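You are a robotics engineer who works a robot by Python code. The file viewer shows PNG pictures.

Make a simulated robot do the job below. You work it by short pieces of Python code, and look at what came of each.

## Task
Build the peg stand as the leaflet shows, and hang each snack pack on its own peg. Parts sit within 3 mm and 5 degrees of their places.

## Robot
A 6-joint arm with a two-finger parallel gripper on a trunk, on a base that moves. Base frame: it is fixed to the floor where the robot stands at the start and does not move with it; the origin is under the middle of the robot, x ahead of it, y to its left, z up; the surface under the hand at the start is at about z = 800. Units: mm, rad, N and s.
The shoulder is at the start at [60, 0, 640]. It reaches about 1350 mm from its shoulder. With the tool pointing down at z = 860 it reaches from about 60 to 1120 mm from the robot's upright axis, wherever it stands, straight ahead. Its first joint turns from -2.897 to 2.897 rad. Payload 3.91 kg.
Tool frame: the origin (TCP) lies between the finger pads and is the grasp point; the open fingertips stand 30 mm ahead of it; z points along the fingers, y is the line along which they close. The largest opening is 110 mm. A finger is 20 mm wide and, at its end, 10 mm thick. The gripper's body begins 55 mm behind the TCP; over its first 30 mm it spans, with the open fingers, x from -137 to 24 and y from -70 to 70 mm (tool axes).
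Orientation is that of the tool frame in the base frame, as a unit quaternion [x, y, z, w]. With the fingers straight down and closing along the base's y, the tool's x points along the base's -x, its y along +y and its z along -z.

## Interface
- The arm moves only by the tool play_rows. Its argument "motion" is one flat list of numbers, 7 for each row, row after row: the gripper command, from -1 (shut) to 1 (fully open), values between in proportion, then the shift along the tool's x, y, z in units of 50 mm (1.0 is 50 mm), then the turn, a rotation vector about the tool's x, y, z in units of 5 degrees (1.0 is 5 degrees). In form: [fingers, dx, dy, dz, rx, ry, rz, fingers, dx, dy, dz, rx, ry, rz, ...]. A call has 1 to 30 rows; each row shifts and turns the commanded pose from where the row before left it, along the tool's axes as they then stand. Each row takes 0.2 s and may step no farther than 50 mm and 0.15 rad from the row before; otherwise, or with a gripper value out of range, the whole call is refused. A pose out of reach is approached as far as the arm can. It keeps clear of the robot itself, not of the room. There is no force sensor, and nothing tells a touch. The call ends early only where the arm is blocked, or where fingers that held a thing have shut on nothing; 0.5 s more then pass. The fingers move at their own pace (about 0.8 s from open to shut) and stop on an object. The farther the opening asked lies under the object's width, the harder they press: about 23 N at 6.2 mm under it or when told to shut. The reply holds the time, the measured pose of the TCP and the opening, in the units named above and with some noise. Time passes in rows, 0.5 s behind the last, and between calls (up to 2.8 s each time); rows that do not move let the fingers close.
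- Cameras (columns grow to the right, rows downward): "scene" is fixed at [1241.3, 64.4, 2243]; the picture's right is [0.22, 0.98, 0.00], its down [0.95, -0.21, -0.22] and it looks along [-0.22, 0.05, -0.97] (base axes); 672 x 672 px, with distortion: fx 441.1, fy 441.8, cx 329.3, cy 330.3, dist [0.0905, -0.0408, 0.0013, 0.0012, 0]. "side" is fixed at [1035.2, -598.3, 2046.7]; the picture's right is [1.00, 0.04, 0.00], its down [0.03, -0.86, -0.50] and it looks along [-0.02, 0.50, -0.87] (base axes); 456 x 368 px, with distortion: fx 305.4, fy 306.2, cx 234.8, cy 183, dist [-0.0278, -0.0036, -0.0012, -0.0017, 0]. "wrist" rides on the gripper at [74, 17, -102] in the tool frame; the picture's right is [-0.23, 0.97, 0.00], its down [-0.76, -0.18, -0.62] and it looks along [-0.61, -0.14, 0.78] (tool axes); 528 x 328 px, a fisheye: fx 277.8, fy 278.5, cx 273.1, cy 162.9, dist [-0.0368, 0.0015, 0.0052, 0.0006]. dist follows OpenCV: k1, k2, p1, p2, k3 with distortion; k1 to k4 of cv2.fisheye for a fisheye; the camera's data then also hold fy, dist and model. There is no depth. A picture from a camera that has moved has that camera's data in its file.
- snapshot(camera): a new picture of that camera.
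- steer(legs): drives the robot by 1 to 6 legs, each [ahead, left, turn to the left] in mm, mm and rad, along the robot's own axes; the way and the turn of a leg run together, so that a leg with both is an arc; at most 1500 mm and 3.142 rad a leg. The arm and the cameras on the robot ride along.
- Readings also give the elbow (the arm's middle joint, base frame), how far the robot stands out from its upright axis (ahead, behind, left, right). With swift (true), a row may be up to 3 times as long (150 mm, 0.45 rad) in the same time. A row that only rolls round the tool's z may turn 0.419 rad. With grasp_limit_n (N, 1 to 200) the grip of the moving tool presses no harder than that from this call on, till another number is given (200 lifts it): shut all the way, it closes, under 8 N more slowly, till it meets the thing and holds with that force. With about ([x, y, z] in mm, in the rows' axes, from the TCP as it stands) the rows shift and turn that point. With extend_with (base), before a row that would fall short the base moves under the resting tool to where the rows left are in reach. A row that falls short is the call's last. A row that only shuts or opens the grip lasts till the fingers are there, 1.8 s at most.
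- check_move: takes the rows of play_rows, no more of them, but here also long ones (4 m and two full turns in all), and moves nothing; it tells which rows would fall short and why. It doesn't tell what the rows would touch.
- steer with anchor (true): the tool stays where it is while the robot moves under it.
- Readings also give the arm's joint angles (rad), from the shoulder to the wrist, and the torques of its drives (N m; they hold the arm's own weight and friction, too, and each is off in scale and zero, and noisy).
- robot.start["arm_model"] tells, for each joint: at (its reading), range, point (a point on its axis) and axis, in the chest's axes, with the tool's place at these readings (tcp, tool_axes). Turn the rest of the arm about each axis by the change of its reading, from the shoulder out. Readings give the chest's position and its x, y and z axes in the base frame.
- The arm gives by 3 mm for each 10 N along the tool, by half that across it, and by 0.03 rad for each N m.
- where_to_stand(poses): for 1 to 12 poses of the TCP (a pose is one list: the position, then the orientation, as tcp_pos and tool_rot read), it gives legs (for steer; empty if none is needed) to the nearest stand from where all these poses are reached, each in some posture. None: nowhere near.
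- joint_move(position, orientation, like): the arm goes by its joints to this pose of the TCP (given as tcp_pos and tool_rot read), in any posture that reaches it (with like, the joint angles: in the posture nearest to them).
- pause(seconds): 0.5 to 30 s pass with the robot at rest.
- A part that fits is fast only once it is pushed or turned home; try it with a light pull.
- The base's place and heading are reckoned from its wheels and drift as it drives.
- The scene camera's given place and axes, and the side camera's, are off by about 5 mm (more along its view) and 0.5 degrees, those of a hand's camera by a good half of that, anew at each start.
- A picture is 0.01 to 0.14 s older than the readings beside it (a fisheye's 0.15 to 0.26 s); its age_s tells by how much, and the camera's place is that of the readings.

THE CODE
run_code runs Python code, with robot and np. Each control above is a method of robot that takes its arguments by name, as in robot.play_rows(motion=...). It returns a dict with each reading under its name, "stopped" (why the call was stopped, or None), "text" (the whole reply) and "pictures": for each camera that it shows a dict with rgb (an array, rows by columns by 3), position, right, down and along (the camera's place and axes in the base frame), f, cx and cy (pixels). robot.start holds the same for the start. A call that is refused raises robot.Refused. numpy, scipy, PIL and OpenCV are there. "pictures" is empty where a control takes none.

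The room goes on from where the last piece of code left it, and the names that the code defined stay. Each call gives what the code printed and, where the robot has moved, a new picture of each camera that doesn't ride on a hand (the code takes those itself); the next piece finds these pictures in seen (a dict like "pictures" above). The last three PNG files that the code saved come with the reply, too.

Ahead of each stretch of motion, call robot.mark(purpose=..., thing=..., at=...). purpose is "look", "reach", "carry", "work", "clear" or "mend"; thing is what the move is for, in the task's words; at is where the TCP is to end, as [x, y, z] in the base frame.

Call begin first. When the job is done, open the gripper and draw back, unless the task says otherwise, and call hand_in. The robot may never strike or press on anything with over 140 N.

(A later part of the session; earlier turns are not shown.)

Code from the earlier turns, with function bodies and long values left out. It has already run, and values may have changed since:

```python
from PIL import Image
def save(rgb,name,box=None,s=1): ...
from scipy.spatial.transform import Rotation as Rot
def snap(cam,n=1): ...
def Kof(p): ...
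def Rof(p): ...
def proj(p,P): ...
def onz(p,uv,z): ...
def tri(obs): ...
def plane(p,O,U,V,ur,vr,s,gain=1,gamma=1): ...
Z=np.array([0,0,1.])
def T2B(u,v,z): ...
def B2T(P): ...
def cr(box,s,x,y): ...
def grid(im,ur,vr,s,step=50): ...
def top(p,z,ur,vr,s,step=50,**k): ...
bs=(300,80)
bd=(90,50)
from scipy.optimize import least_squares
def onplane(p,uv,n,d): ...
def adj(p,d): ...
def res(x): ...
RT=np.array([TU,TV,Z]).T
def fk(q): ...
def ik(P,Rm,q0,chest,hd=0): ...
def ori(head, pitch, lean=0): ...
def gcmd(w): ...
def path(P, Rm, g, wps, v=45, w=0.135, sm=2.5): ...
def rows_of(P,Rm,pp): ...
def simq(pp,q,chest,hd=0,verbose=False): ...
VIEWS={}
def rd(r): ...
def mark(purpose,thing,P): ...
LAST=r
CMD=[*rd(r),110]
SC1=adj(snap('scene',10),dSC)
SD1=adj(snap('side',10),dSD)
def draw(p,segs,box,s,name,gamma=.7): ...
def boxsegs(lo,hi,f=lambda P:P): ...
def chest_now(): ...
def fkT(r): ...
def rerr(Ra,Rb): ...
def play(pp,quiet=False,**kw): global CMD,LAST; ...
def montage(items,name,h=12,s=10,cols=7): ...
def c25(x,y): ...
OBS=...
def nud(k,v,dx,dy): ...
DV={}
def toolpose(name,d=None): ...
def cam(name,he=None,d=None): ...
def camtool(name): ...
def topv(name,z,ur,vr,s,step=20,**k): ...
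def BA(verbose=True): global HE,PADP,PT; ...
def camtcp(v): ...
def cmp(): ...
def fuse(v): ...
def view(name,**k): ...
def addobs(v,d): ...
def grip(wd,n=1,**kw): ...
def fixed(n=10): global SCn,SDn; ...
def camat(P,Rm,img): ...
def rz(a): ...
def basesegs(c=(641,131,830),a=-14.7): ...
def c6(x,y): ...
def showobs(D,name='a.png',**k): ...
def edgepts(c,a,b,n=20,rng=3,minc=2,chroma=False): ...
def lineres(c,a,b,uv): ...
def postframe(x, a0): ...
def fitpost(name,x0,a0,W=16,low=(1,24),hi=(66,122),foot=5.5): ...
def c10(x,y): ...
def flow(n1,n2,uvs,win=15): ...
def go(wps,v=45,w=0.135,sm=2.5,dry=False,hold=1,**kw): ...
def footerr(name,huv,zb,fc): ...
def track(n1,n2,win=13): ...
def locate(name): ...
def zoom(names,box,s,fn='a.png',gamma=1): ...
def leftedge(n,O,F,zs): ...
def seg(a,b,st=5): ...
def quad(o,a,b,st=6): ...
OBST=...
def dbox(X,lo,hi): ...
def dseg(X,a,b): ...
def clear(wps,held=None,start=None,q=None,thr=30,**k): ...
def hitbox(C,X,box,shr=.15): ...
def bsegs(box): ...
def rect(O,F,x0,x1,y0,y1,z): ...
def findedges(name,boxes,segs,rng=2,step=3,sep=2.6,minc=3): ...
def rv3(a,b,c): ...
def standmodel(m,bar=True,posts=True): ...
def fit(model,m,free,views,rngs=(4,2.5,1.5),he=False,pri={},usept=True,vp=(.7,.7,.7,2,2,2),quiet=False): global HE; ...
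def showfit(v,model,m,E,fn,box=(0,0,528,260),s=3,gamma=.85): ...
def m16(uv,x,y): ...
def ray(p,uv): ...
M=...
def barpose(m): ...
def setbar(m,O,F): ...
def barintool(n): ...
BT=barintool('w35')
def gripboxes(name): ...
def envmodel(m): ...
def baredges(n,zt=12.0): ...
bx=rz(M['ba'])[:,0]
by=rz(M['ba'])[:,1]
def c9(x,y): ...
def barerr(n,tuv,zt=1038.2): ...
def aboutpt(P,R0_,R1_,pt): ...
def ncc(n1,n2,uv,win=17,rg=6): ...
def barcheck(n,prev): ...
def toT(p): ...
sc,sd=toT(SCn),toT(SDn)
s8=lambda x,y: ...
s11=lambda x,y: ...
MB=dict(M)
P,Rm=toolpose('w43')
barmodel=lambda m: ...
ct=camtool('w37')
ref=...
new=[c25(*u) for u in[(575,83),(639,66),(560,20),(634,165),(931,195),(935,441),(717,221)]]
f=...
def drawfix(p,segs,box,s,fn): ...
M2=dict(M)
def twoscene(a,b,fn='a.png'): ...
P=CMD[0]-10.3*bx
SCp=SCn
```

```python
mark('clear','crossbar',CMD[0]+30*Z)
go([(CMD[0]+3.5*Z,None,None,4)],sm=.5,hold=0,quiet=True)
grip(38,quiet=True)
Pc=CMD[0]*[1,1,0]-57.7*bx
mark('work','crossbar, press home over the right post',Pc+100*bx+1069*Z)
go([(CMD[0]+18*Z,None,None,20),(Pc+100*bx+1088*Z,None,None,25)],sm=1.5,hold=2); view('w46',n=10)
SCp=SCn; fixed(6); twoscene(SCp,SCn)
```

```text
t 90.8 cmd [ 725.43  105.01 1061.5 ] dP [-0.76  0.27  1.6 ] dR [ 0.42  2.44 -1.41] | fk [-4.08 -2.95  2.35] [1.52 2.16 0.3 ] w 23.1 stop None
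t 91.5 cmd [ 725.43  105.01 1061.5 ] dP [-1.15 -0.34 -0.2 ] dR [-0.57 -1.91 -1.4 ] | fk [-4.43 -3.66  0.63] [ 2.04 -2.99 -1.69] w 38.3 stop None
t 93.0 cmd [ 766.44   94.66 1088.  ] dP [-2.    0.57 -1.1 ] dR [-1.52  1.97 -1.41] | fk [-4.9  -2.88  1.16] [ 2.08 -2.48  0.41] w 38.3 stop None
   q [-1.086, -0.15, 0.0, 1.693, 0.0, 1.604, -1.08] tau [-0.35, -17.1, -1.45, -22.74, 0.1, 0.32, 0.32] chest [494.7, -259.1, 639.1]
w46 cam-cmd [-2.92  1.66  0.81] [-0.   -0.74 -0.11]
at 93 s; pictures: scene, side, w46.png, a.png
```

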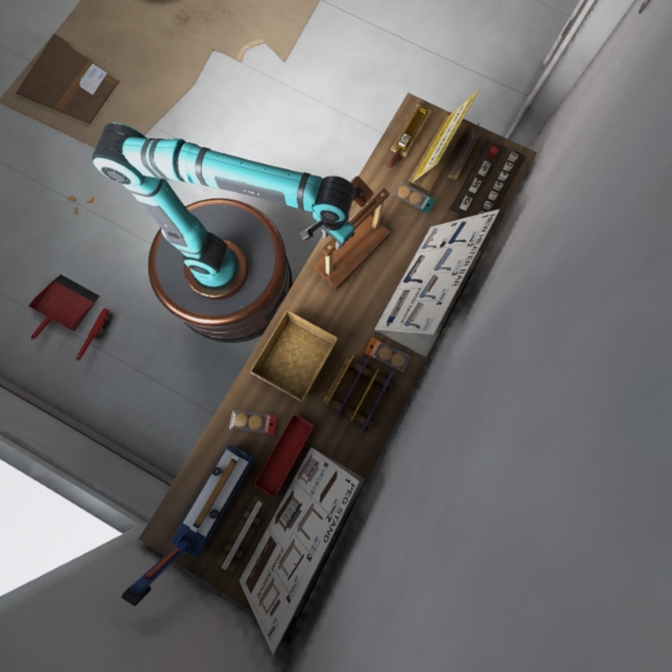

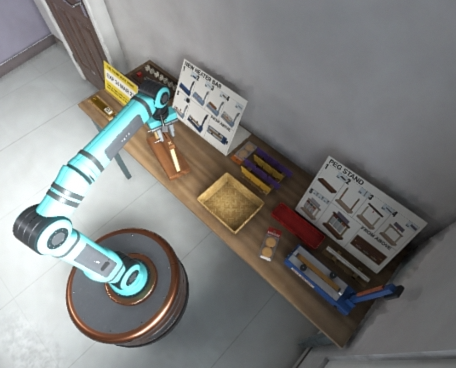

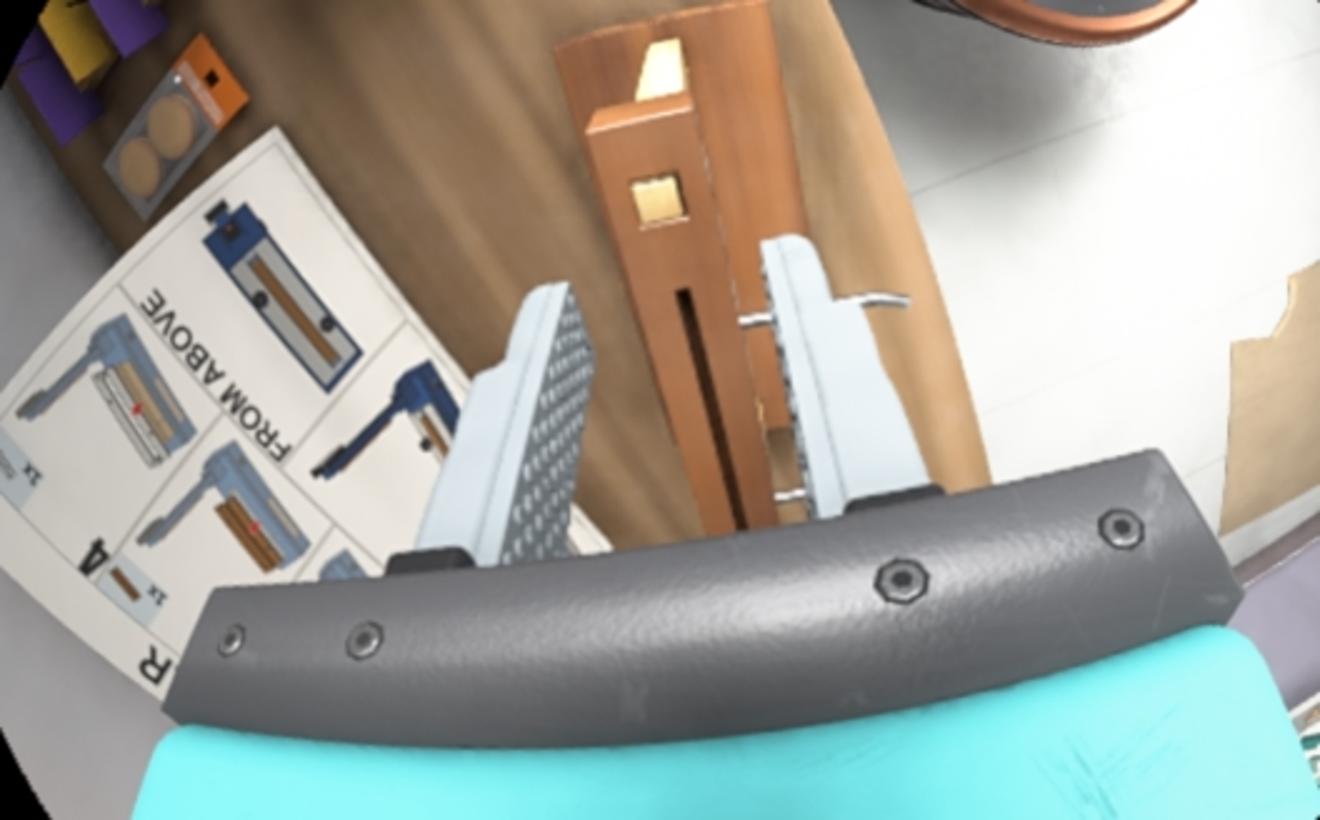

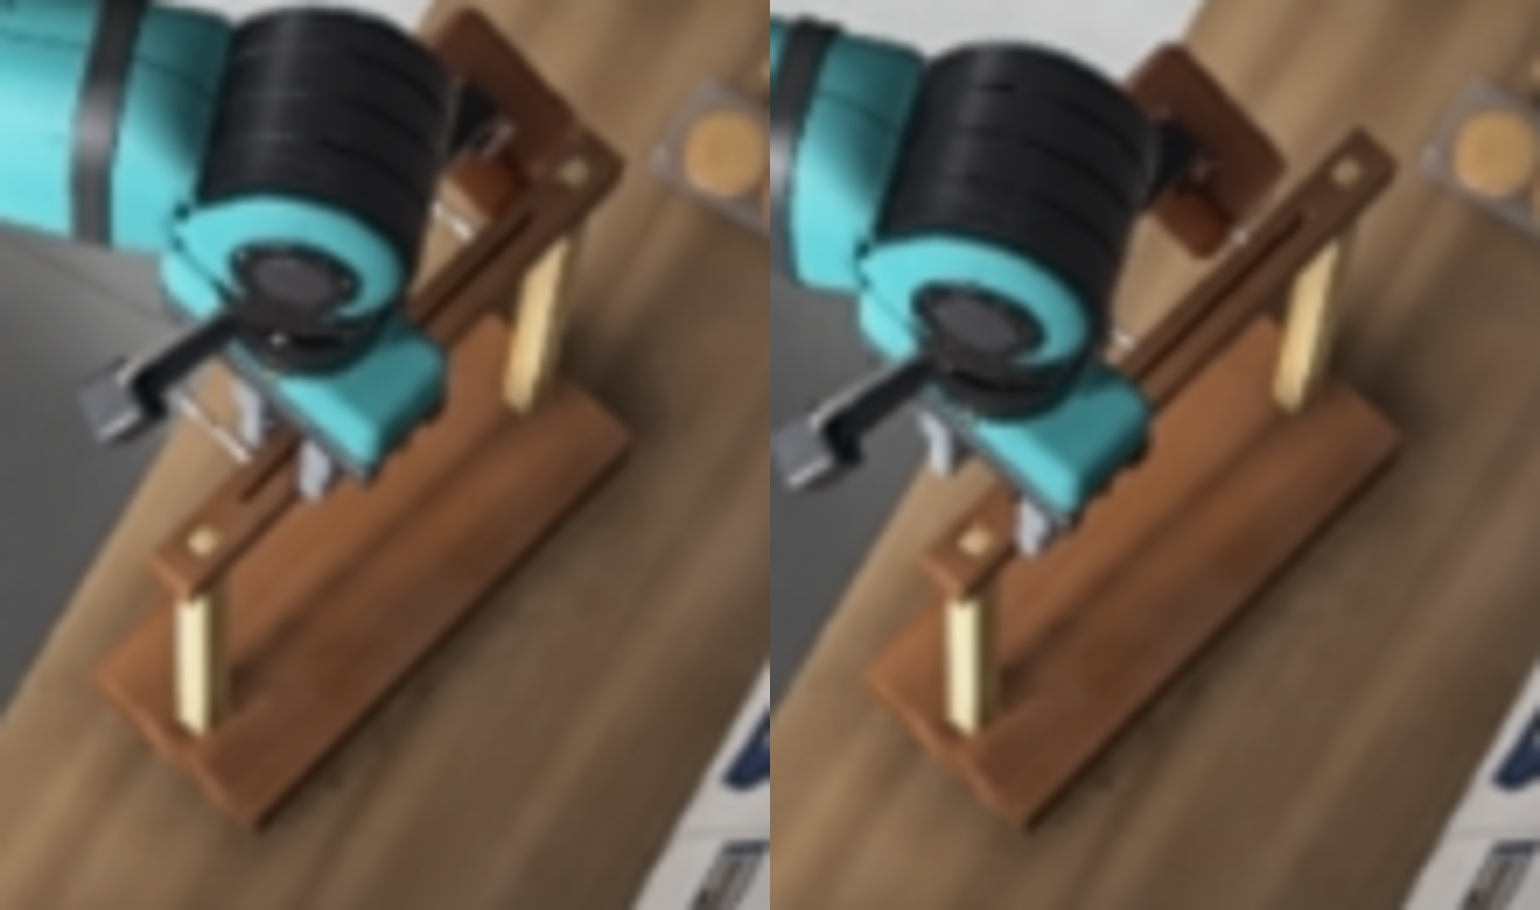

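```python
def asm(m):
    mm=dict(m); F=rz(m['ba']); O=np.array([m['bu'],m['bv'],0])+F@[m['du'],m['dv'],0]; t=np.radians(m['da'])*115
    mm.update(ru=O[0],rv=O[1],ra=m['ba']+m['da'],rp=0,rr=-np.degrees(m['dv']/220),Au=m['du'],Bu=m['du'],Av=m['dv']-t,Bv=m['dv']+t,Az=m['rz']-.3,Bz=m['rz']-.3)
    B,S=standmodel(mm); B=[B[0],B[1],B[3],B[5]]; t=np.tan(np.radians(m['ta']))
    return B,[s for b in B for s in bsegs(b)]+S[-4:]+[(np.array([200,m['tv']-440*t,801.]),np.array([940,m['tv']+300*t,801.]))]
A=dict(M); A.update(bu=M['bu']+25.5*bx[0],bv=M['bv']+25.5*bx[1],du=0,dv=0,da=0,rz=1038.5,rW=11.8,rL=134.7,rH=20,sL=91.3,sW=1.75,bz=832)
track('w45','w46'); locate('w46')
E=fit(asm,A,['bu','bv','ba','du','dv','da','rz'],['w46'],rngs=(4,2,1.5),pri={'rz':(1038.5,.7)})
showfit('w46',asm,A,E,'a.png',(190,0,400,220),5)
```

```text
tracked ['lk2', 'lk3', 'lk4', 'leaf2BR']
w46 located [ 763.52   94.85 1088.59] -cmd [-2.92  0.19  0.59] [0.3  1.67 4.74]
bu=664.76(0.89) bv=119.64(0.33) ba=-13.72(0.21) du=2.04(0.83) dv=0.58(0.54) da=-0.63(0.23) rz=1038.54(0.63) | med res 0.10
   w46 197 [-0.26 -0.22 -0.06  0.27  5.7   1.47] tcp [ 763.73   95.56 1087.8 ]
at 93 s; pictures: a.png
```

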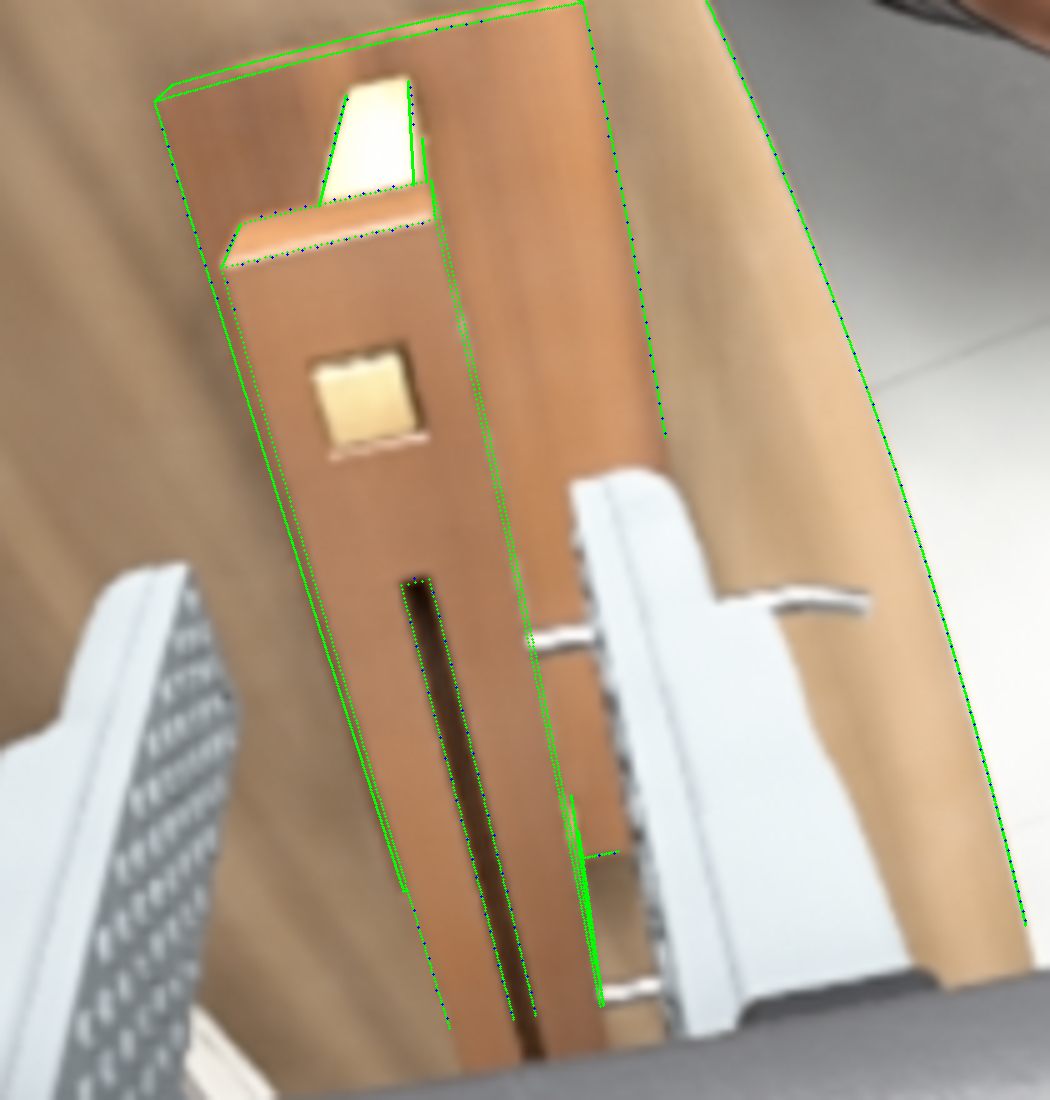

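```python
go([(CMD[0]-8*Z-0.5*by,None,0)],sm=.5,hold=0,quiet=True)
Pr=CMD[0]*[1,1,0]; comp=np.array([-1.2,1.2,0])
if LAST['gripper_width']<5:
    go([(Pr+1069*Z,None,None,8),(Pr+comp+1054*Z,None,None,4)],sm=1,hold=2); view('w47',show=False)
    bxx=rz(-14.3)[:,0]; Pl=Pr-200*bxx
    go([(Pr+1088*Z,None,None,14)],sm=1,hold=0,quiet=True)
    mark('work','crossbar, press home over the left post',Pl+1069*Z)
    go([(Pl+1088*Z,None,None)],hold=2); view('w48',n=10)
```

```text
t 93.9 cmd [ 766.32   94.17 1080.  ] dP [-2.48  1.59 -0.8 ] dR [-2.99 -0.44 -1.4 ] | fk [-4.56 -2.87  0.86] [ 1.04 -2.65 -0.69] w 0.2 stop None
t 95.7 cmd [ 765.12   95.37 1054.  ] dP [-0.86 -0.84 13.  ] dR [ 5.25 -0.49 -1.4 ] | fk [-1.26 -1.67 15.41] [ 9.96 -2.64 -0.57] w 0.2 stop None
   q [-1.086, -0.154, 0.0, 1.735, -0.002, 1.56, -1.079] tau [-0.8, 1.39, -1.45, -4.02, 0.48, 0.18, 0.24] chest [497.3, -259.1, 639.5]
w47 cam-cmd [-1.93 -0.78 13.18] [ 7.1  -1.8  -2.16]
t 96.9 cmd [ 766.32   94.17 1088.  ] dP [-0.56 -1.79  0.3 ] dR [ 0.89  0.5  -1.4 ] | fk [-3.62 -1.39  1.92] [ 2.12 -2.45 -1.59] w 0.2 stop None
t 98.8 cmd [ 572.52  143.57 1088.  ] dP [-0.38  1.31  1.  ] dR [-0.57 -1.91 -1.4 ] | fk [-4.05 -0.45  1.39] [-0.05 -3.58 -1.51] w 0.2 stop None
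   q [-1.372, 0.051, 0.0, 1.484, 0.002, 1.613, -0.792] tau [0.15, -31.67, -1.2, -21.39, 0.3, 0.07, 0.29] chest [496.6, -257.0, 639.3]
w48 cam-cmd [-2.47  0.91  1.69] [-0.41 -2.31 -3.55]
at 99 s; pictures: scene, side, w48.png
```

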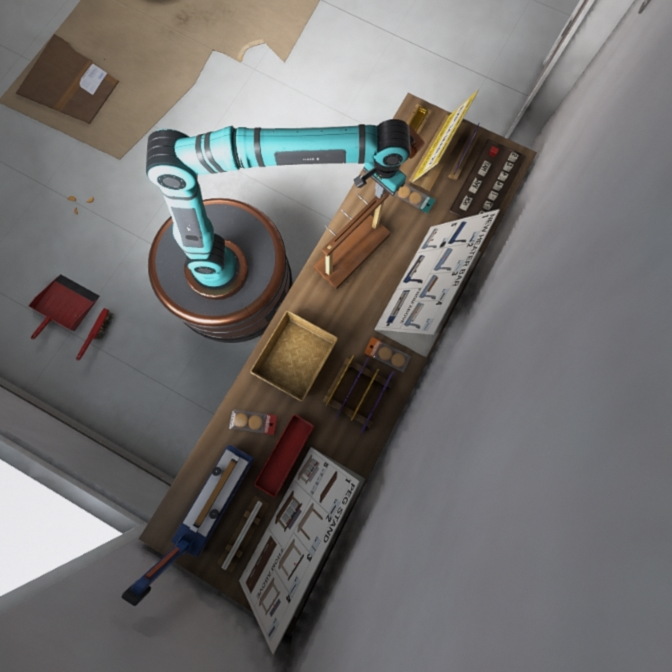

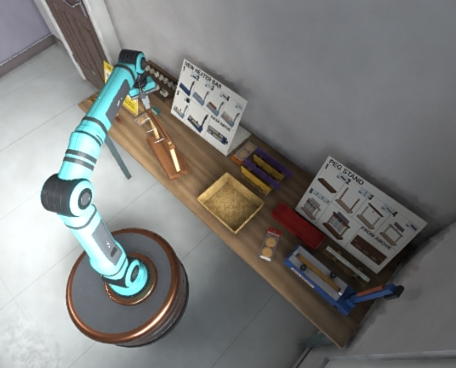

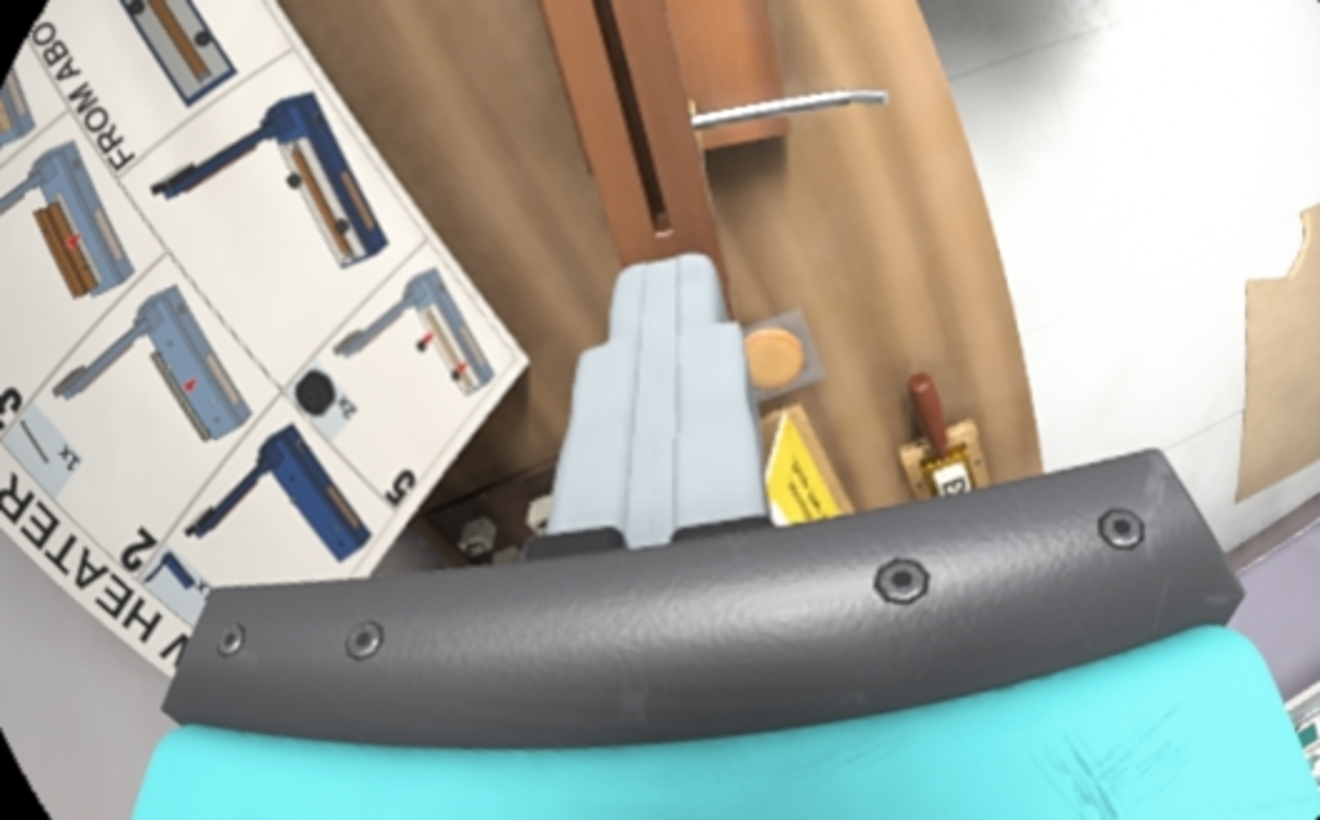

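```python
for k,uv in {'lk1':(342,226),'lk2':(293,180),'lk3':(204,37),'big':(314,392),'leaf2BL':(529,361),'lk5':(422,345),'lk6':(457,376)}.items(): OBS[k]['w48']=c25(*uv)
locate('w48'); A2=dict(A)
E=fit(asm,A2,['du','dv','da','rz'],['w48'],rngs=(4,2,1.5),pri={'rz':(1038.5,.7)},vp=(2,2,.7,2,2,3))
def barframe(m):
    B=asm(m)[0][3]; return B[0],B[1]
O,F=barframe(A2); d=(toolpose('w48')[0]-O)@F; print(O,d)
Pl=CMD[0]*[1,1,0]-d[1]*by
go([(Pl+1069*Z,None,None,10),(Pl+comp+1053.5*Z,None,None,4)],sm=1,hold=1)
go([(Pl+1090*Z,None,None,16)],sm=1,hold=2); view('w49',n=8,show=False); track('w48','w49'); DV['w49']=DV['w48'].copy()
A3=dict(A2);E=fit(asm,A3,['du','dv','da','rz'],['w49'],rngs=(4,2,1.5),pri={'rz':(1038.5,.7)},vp=(2,2,.7,2,2,3))
save(VIEWS['w33']['rgb'],'a.png',(10,140,150,290),8)
save(VIEWS['w28']['rgb'],'b.png',(0,120,120,280),7)
save(np.vstack([top(SC1,z_,(-20,360),(220,340),5,10) for z_ in(815,865)]),'c.png')
```

```text
w48 located [ 569.09  143.1  1089.61] -cmd [-3.43 -0.47  1.61] [-2.44 -9.65  2.06]
du=2.03(20.00) dv=-1.83(0.74) da=-0.61(0.17) rz=1038.71(0.70) | med res 0.11
   w48 158 [-0.59 -3.53 -0.28  2.19 -1.16  1.74] tcp [ 570.51  141.15 1089.07]
[ 666.29  117.38 1038.71] [-98.69  -0.26  50.36]
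t 100.6 cmd [ 571.38  145.02 1053.5 ] dP [-0.57 -0.91 14.2 ] dR [ 5.25 -0.49  0.37] | fk [-2.25 -2.29 16.3 ] [ 8.82 -0.8  -1.69] w 0.2 stop None
   q [-1.372, 0.049, 0.0, 1.525, 0.0, 1.567, -0.792] tau [-0.28, -5.72, -1.7, -3.1, 0.34, -0.23, 0.43] chest [496.1, -259.1, 639.6]
t 101.9 cmd [ 572.58  143.82 1090.  ] dP [-1.11 -0.6   0.3 ] dR [ 0.89  0.49 -4.11] | fk [-2.07 -3.33  0.79] [ 0.88 -3.01 -1.5 ] w 0.2 stop None
   q [-1.372, 0.049, 0.0, 1.484, 0.002, 1.614, -0.792] tau [-0.96, -31.37, -1.41, -22.16, 0.31, 0.32, 0.28] chest [496.6, -259.2, 639.4]
w49 cam-cmd [-2.32 -0.33  0.05] [-0.7  -1.14 -2.37]
tracked ['lk1', 'lk2', 'lk3', 'lk5', 'lk6', 'leaf2BL', 'big']
du=2.05(20.00) dv=-1.45(0.77) da=-0.53(0.18) rz=1038.70(0.70) | med res 0.13
   w49 154 [-1.71 -1.61 -0.61  2.55 -0.78  2.84] tcp [ 569.16  141.75 1089.57]
at 102 s; pictures: scene, side, a.png, b.png, c.png
```

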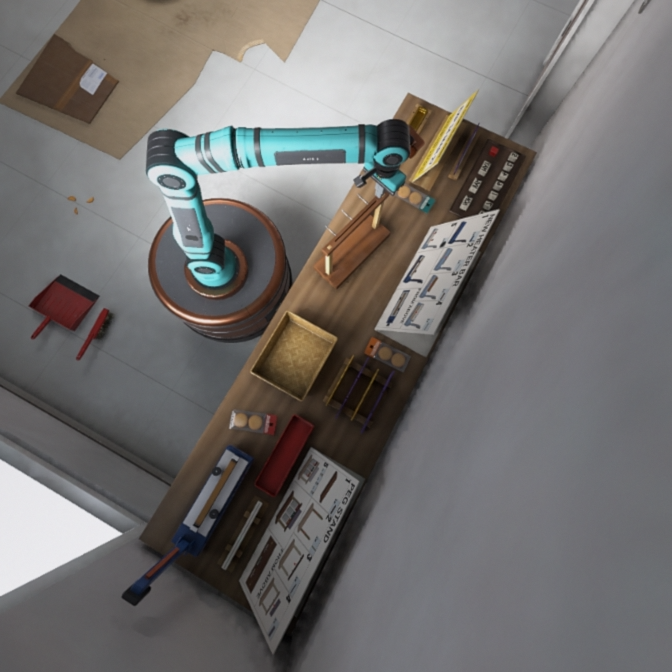

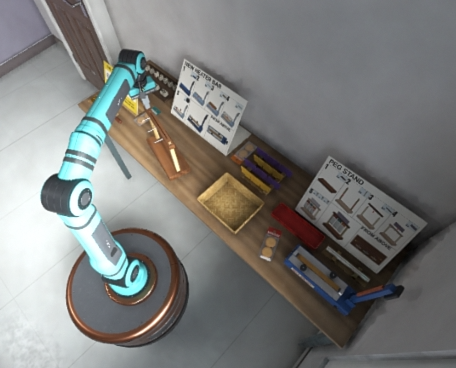

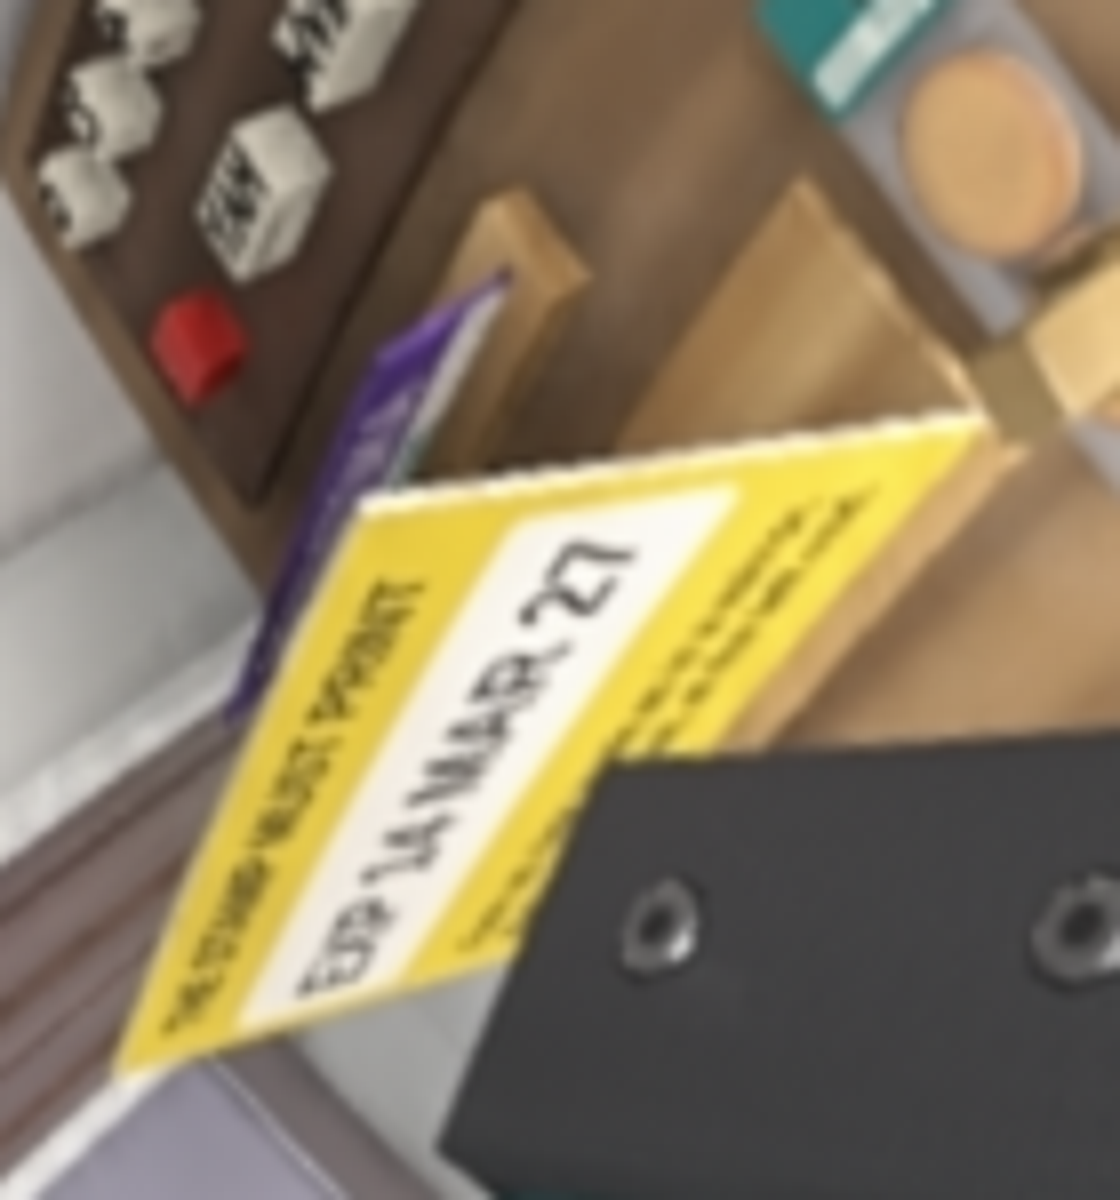

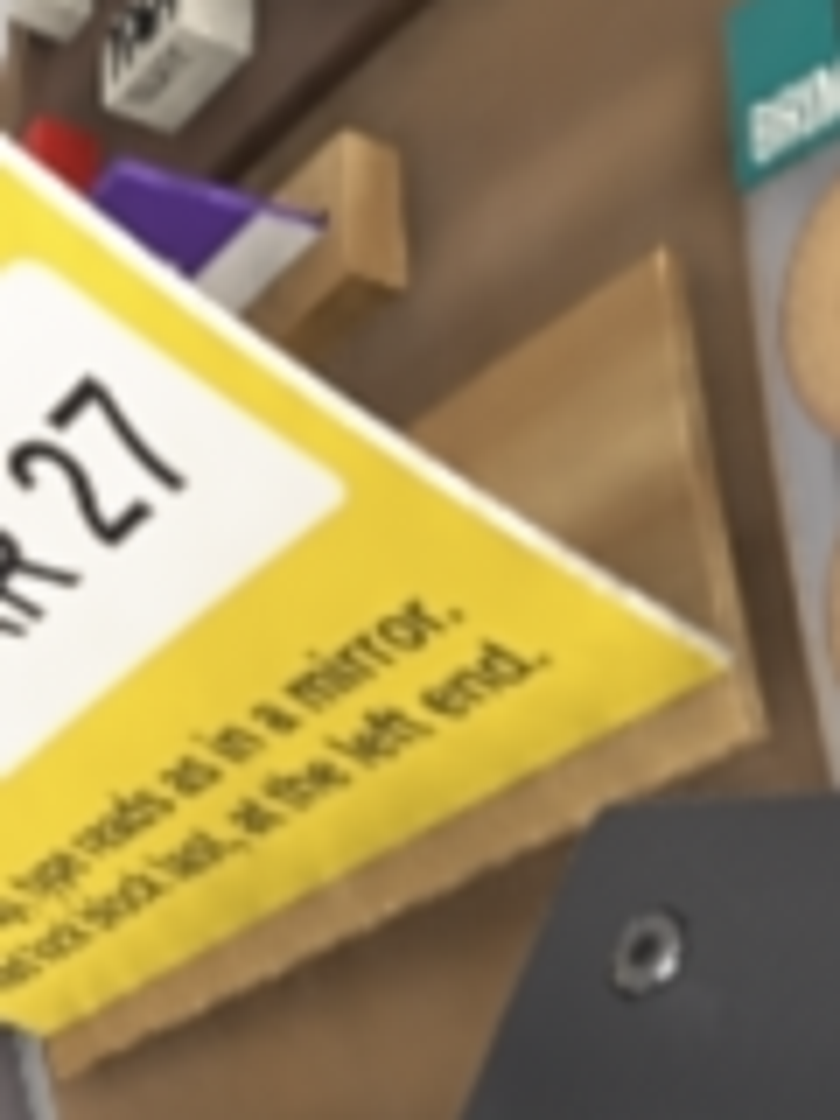

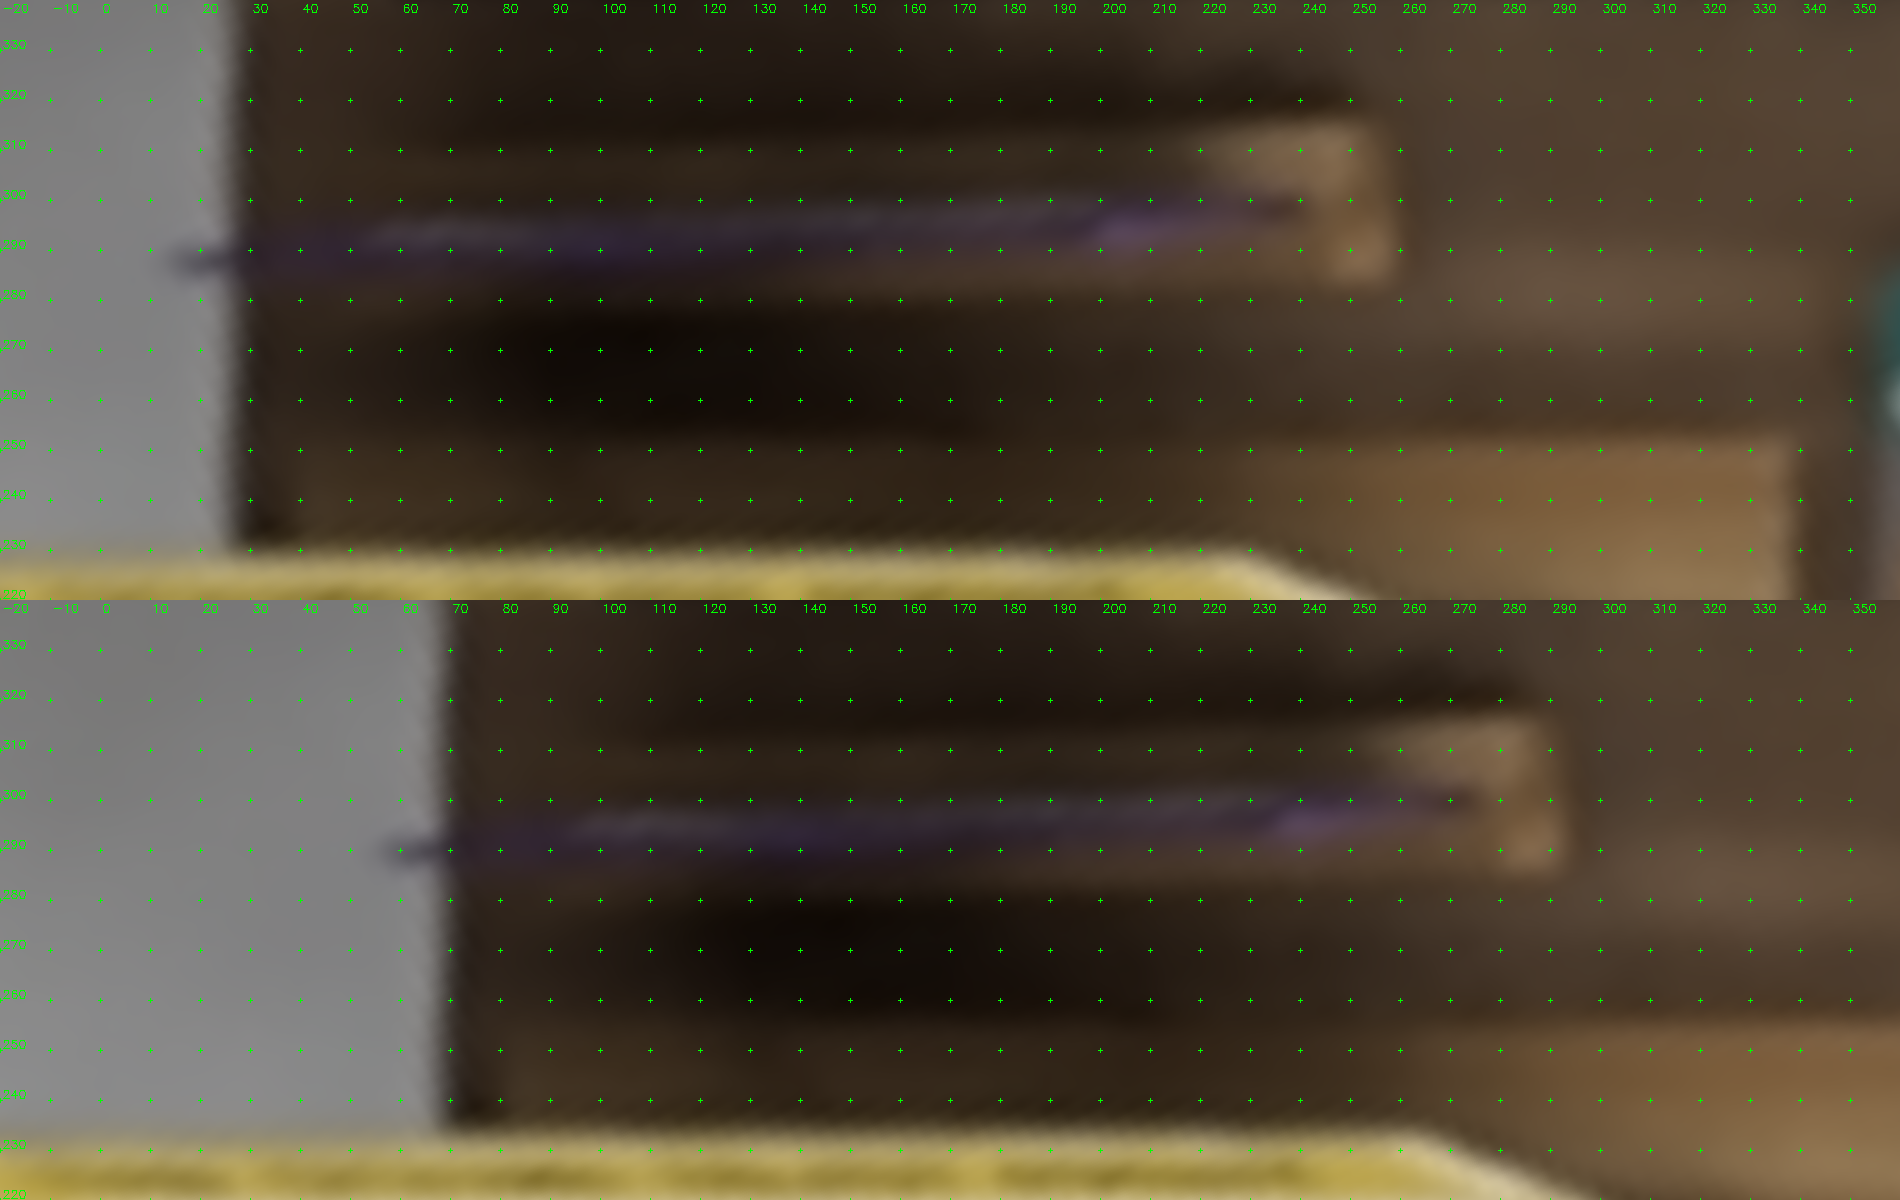

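```python
a8=lambda x,y:np.array(cr((10,140),8,x,y)); b7=lambda x,y:np.array(cr((0,120),7,x,y)); sc1=toT(SC1); sd1=toT(SD1)
c12=lambda x,y:np.array(cr((80,55),12,x,y))
Q={'cardTR':[(cam('w33'),a8(378,352)),(cam('w28'),b7(119,158)),(sc1,proj(sc1,[207,294,815]))],
'cardBR':[(cam('w33'),a8(513,272)),(cam('w28'),b7(326,218)),(sc1,proj(sc1,[241,298.5,815]))],
'cardTL':[(cam('w33'),a8(224,722)),(sc1,proj(sc1,[15,287.5,815]))],
'signTR':[(cam('w33'),a8(358,500)),(cam('w32'),c25(139,311)),(sc1,proj(sc1,[229,230,815])),(sd1,c12(695,372))],
'signTL':[(cam('w33'),a8(110,1082)),(sc1,cr(bs,5,893,46)),(sd1,c12(283,62))],
'signBR':[(cam('w33'),a8(985,420)),(cam('w28'),b7(732,663)),(cam('w32'),c25(311,440))],
'holdBR':[(cam('w33'),a8(487,198)),(cam('w28'),b7(345,127))],'holdFR':[(cam('w33'),a8(553,295)),(cam('w28'),b7(353,275))],'holdFRb':[(cam('w33'),a8(592,275)),(cam('w28'),b7(408,293))]}
for k,o in Q.items(): print(k,*tri(o))
ct=camtool('w49')
print('rail',onplane(ct,[c25(1160,449),c25(213,589)],(0,0,1),-55), onplane(ct,[c25(1247,594),c25(163,709)],(1,0,0),21))
print('teal',onplane(ct,[c25(1250,645),c25(1318,800),c25(165,732),c25(133,815)],(1,0,0),23))
```

```text
cardTR [241.36 293.57 869.68] [array([ 0.8, -0.5]), array([ 1.3, -2.3]), array([ 0. , -1.4])]
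cardBR [238.09 296.89 814.65] [array([ 0. , -0.4]), array([ 1. , -0.8]), array([-0.1, -0.8])]
cardTL [ 61.03 288.03 870.74] [array([-0.1, -0.8]), array([-0.3, -0.5])]
signTR [329.34 240.31 964.17] [array([ 0.1, -1.4]), array([ 0.6, -1.7]), array([ 0.2, -1.2]), array([-0.3,  0.3])]
signTL [ 35.12 235.6  968.5 ] [array([-0.4, -1.2]), array([-0.5, -0.6]), array([-0. , -0.1])]
signBR [327.66 179.27 805.25] [array([ 0.2, -0.2]), array([-0.6, -0.4]), array([0.2, 0.3])]
holdBR [242.84 314.78 813.26] [array([-0.2,  0.5]), array([ 0.6, -0.4])]
holdFR [237.65 285.27 808.69] [array([-0.1,  0.2]), array([ 0.3, -0.2])]
holdFRb [239.85 284.01 794.77] [array([-0.2,  0.3]), array([ 0.4, -0.3])]
rail [[ 22.18  56.33 -55.  ]
 [ 22.22 -56.36 -55.  ]] [[ 21.    57.47 -73.4 ]
 [ 21.   -57.97 -73.3 ]]
teal [[ 23.    53.64 -78.98]
 [ 23.    53.95 -93.88]
 [ 23.   -52.76 -77.23]
 [ 23.   -53.49 -88.48]]
at 102 s; pictures: none, as the robot has not moved
```

```python
OBST['sign']=(quad((30,176,805),(299,4,0),(0,61,161),4),0)
def standobst(O,F):
    OBST['postA']=(seg(O+F@[-115,0,-208],O+F@[-115,0,-10]),11); OBST['postB']=(seg(O+F@[115,0,-208],O+F@[115,0,-10]),11)
    OBST['bar']=(np.vstack([seg(O+F@[-135,y,z],O+F@[135,y,z]) for y in(-12,12) for z in(0,-20)]),0)
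    OBST['pegs']=(np.vstack([seg(O+F@[x,-12,-15],O+F@[x,-58,-13],3) for x in(-70,0,70)]),2)
    OBST['base']=(quad(O+F@[-135,-55,-207],F@[270,0,0],F@[0,110,0]),0)
standobst(*barframe(A))
Rc=ori(1.8,0,3.5); print(Rc[:,2]); 
if Rc[1,2]>0: Rc=ori(1.8,0,-3.5)
print(Rc[:,2])
wp=[((480,200,1095),ori(-8,0),20),((290,300,1010),Rc,24)]
clear(wp+[((200,302,918),None,None),((198,299,880),None,None)])
mark('reach','header card',(197,299,880))
go(wp,hold=3); view('w50',n=10)
```

```text
[-0.    0.06 -1.  ]
[ 0.   -0.06 -1.  ]
rows 14 err 0.0000 end [-1.61  0.75  0.83  0.04  1.61 -0.83] maxstep [0.03 0.08 0.1  0.01 0.04 0.02] margin [1.25 1.31 0.73 2.82 0.27 2.12]
   clear: {'fing/postA': (20.9, 0), 'fing/bar': (21.8, 0), 'body/sign': (1.5, 13), 'wrist/sign': (25.1, 13)}
t 104.8 cmd [ 290.  300. 1010.] dP [-2.06 -0.1  -1.3 ] dR [ 1.63 -0.38 -6.77] | fk [-2.56 -1.54 -0.25] [ 2.12 -2.6  -3.21] w 23.2 stop None
   q [-1.545, 0.625, 0.0, 0.801, 0.037, 1.759, -0.89] tau [0.12, -66.61, -1.76, -20.5, 0.3, 0.2, 0.34] chest [496.5, -256.7, 639.3]
w50 cam-cmd [-0.98  1.86 -1.46] [ 2.11 -3.14 -4.61]
at 105 s; pictures: scene, side, w50.png
```

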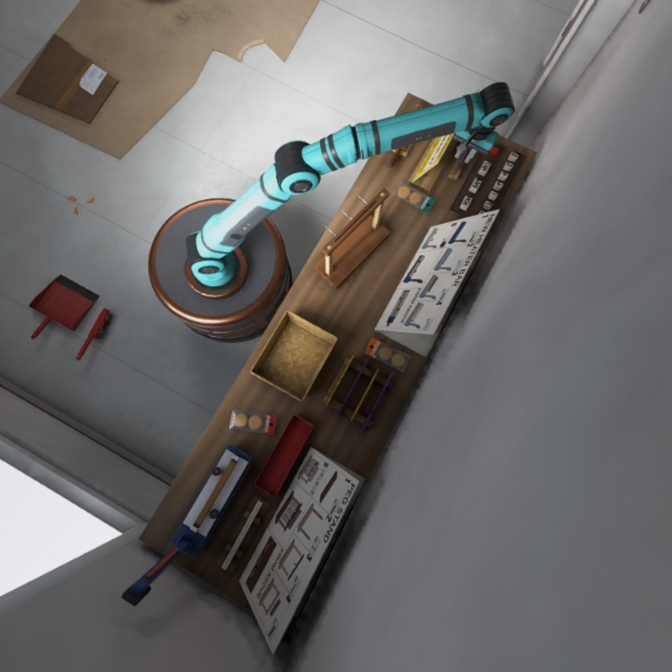

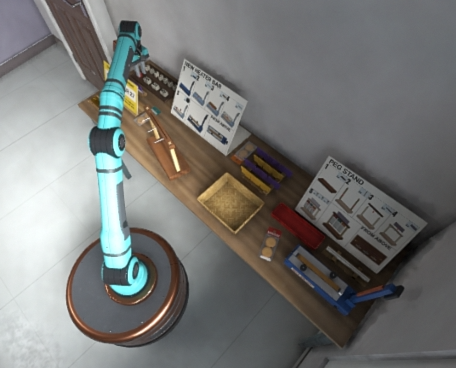

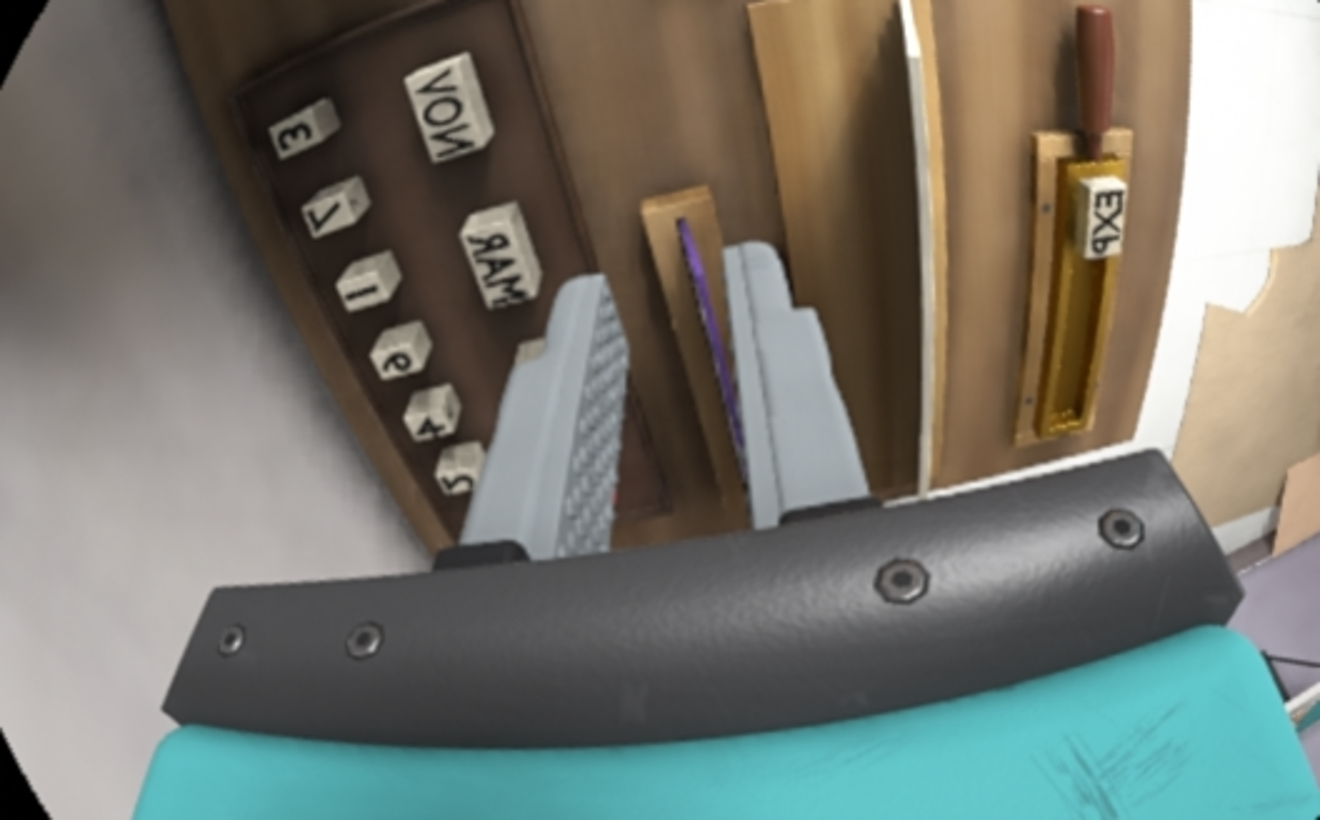

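```python
import inspect
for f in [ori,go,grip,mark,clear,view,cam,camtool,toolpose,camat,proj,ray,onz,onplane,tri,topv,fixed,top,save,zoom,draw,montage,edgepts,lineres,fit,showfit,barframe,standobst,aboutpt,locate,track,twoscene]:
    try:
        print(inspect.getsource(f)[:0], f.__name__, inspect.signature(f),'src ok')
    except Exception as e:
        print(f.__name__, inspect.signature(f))
print(CMD)
print(list(OBST.keys()))
print(list(VIEWS.keys())[-5:], VIEWS['w50'].keys())
print(A)
save(cam('w50')['rgb'],'a.png',None,2.5)
```

```text
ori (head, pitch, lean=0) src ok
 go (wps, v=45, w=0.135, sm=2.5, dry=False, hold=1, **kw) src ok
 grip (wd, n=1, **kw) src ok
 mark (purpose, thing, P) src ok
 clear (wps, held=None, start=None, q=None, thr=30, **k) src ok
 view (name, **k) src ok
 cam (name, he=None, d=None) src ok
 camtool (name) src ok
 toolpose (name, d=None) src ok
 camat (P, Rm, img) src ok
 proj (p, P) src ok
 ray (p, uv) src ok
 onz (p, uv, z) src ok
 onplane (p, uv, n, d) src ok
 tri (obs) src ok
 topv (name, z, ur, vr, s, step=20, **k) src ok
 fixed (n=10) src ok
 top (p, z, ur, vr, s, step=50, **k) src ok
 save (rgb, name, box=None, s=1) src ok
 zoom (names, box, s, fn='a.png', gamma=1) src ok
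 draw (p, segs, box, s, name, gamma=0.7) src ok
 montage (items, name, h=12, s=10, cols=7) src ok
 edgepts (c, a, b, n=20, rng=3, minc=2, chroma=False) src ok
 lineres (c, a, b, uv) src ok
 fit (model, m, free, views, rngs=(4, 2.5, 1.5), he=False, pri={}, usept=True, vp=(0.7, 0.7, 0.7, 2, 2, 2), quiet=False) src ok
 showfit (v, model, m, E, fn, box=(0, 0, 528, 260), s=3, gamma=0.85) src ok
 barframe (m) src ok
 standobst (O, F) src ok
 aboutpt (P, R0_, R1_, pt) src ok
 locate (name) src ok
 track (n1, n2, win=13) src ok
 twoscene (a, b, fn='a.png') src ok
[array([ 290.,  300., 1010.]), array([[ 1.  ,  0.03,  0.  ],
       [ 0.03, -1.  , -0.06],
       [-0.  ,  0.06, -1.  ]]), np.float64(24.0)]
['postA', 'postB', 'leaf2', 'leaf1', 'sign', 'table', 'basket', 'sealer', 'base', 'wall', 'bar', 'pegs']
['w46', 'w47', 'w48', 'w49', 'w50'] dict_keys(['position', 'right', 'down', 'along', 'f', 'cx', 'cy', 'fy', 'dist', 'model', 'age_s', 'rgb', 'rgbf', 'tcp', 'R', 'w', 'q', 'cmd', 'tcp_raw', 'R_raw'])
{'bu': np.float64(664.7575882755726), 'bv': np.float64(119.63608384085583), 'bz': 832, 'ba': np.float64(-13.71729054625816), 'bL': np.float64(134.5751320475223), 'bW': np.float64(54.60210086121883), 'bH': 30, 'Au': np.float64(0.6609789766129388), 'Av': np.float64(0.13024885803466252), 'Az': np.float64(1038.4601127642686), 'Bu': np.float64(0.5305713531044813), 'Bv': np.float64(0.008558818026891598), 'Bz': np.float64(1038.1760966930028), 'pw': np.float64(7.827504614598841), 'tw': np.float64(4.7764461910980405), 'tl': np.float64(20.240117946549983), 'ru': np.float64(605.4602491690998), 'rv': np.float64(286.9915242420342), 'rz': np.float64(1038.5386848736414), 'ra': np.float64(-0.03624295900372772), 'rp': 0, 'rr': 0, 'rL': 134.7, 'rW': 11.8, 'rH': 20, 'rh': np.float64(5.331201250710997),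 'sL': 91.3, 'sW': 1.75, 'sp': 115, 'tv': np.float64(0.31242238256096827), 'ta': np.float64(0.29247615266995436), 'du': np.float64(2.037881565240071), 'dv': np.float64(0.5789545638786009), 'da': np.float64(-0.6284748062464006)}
at 105 s; pictures: a.png
```

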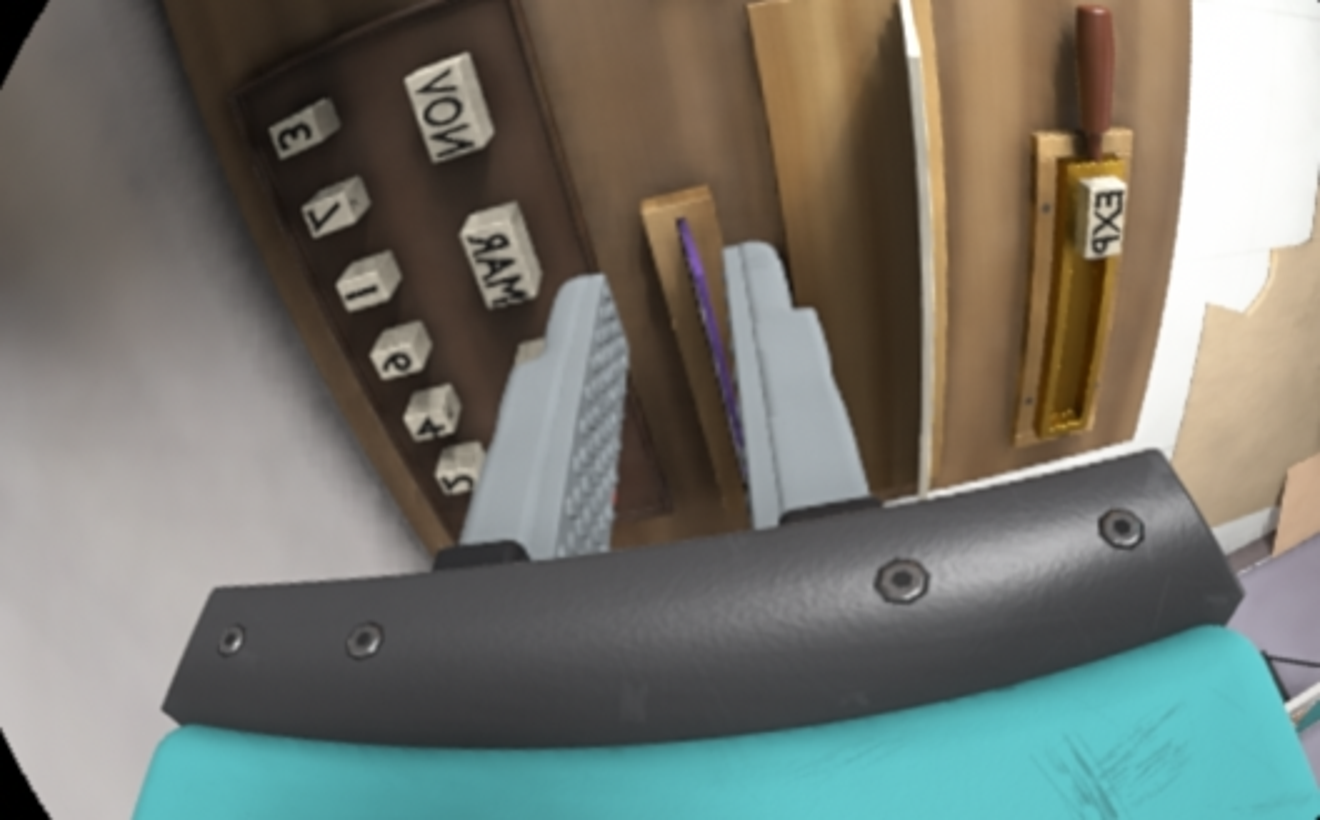

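```python
c=cam('w50')
TR=np.array([241,293.6,870.]);TL=np.array([61,288,870.]);BR=np.array([241,297,814.6]);BL=np.array([61,291.4,814.6])
draw(c,[(TR,TL),(BR,BL,(255,0,0)),(TL,BL)],(220,60,340,220),6,'a.png',gamma=.9)
save(c['rgb'],'b.png',(220,60,340,220),6)
clear([(np.array([200,302,918.]),Rc,24),(np.array([198,299,880.]),Rc,24)])
```

```text
rows 7 err 0.0000 end [-1.61  0.74  0.84  0.04  1.6  -0.83] maxstep [0.02 0.03 0.03 0.   0.04 0.02] margin [1.25 1.32 0.75 2.82 0.25 2.11]
   clear: {'body/sign': (1.4, 4), 'wrist/sign': (25.1, 6)}
at 105 s; pictures: a.png, b.png
```

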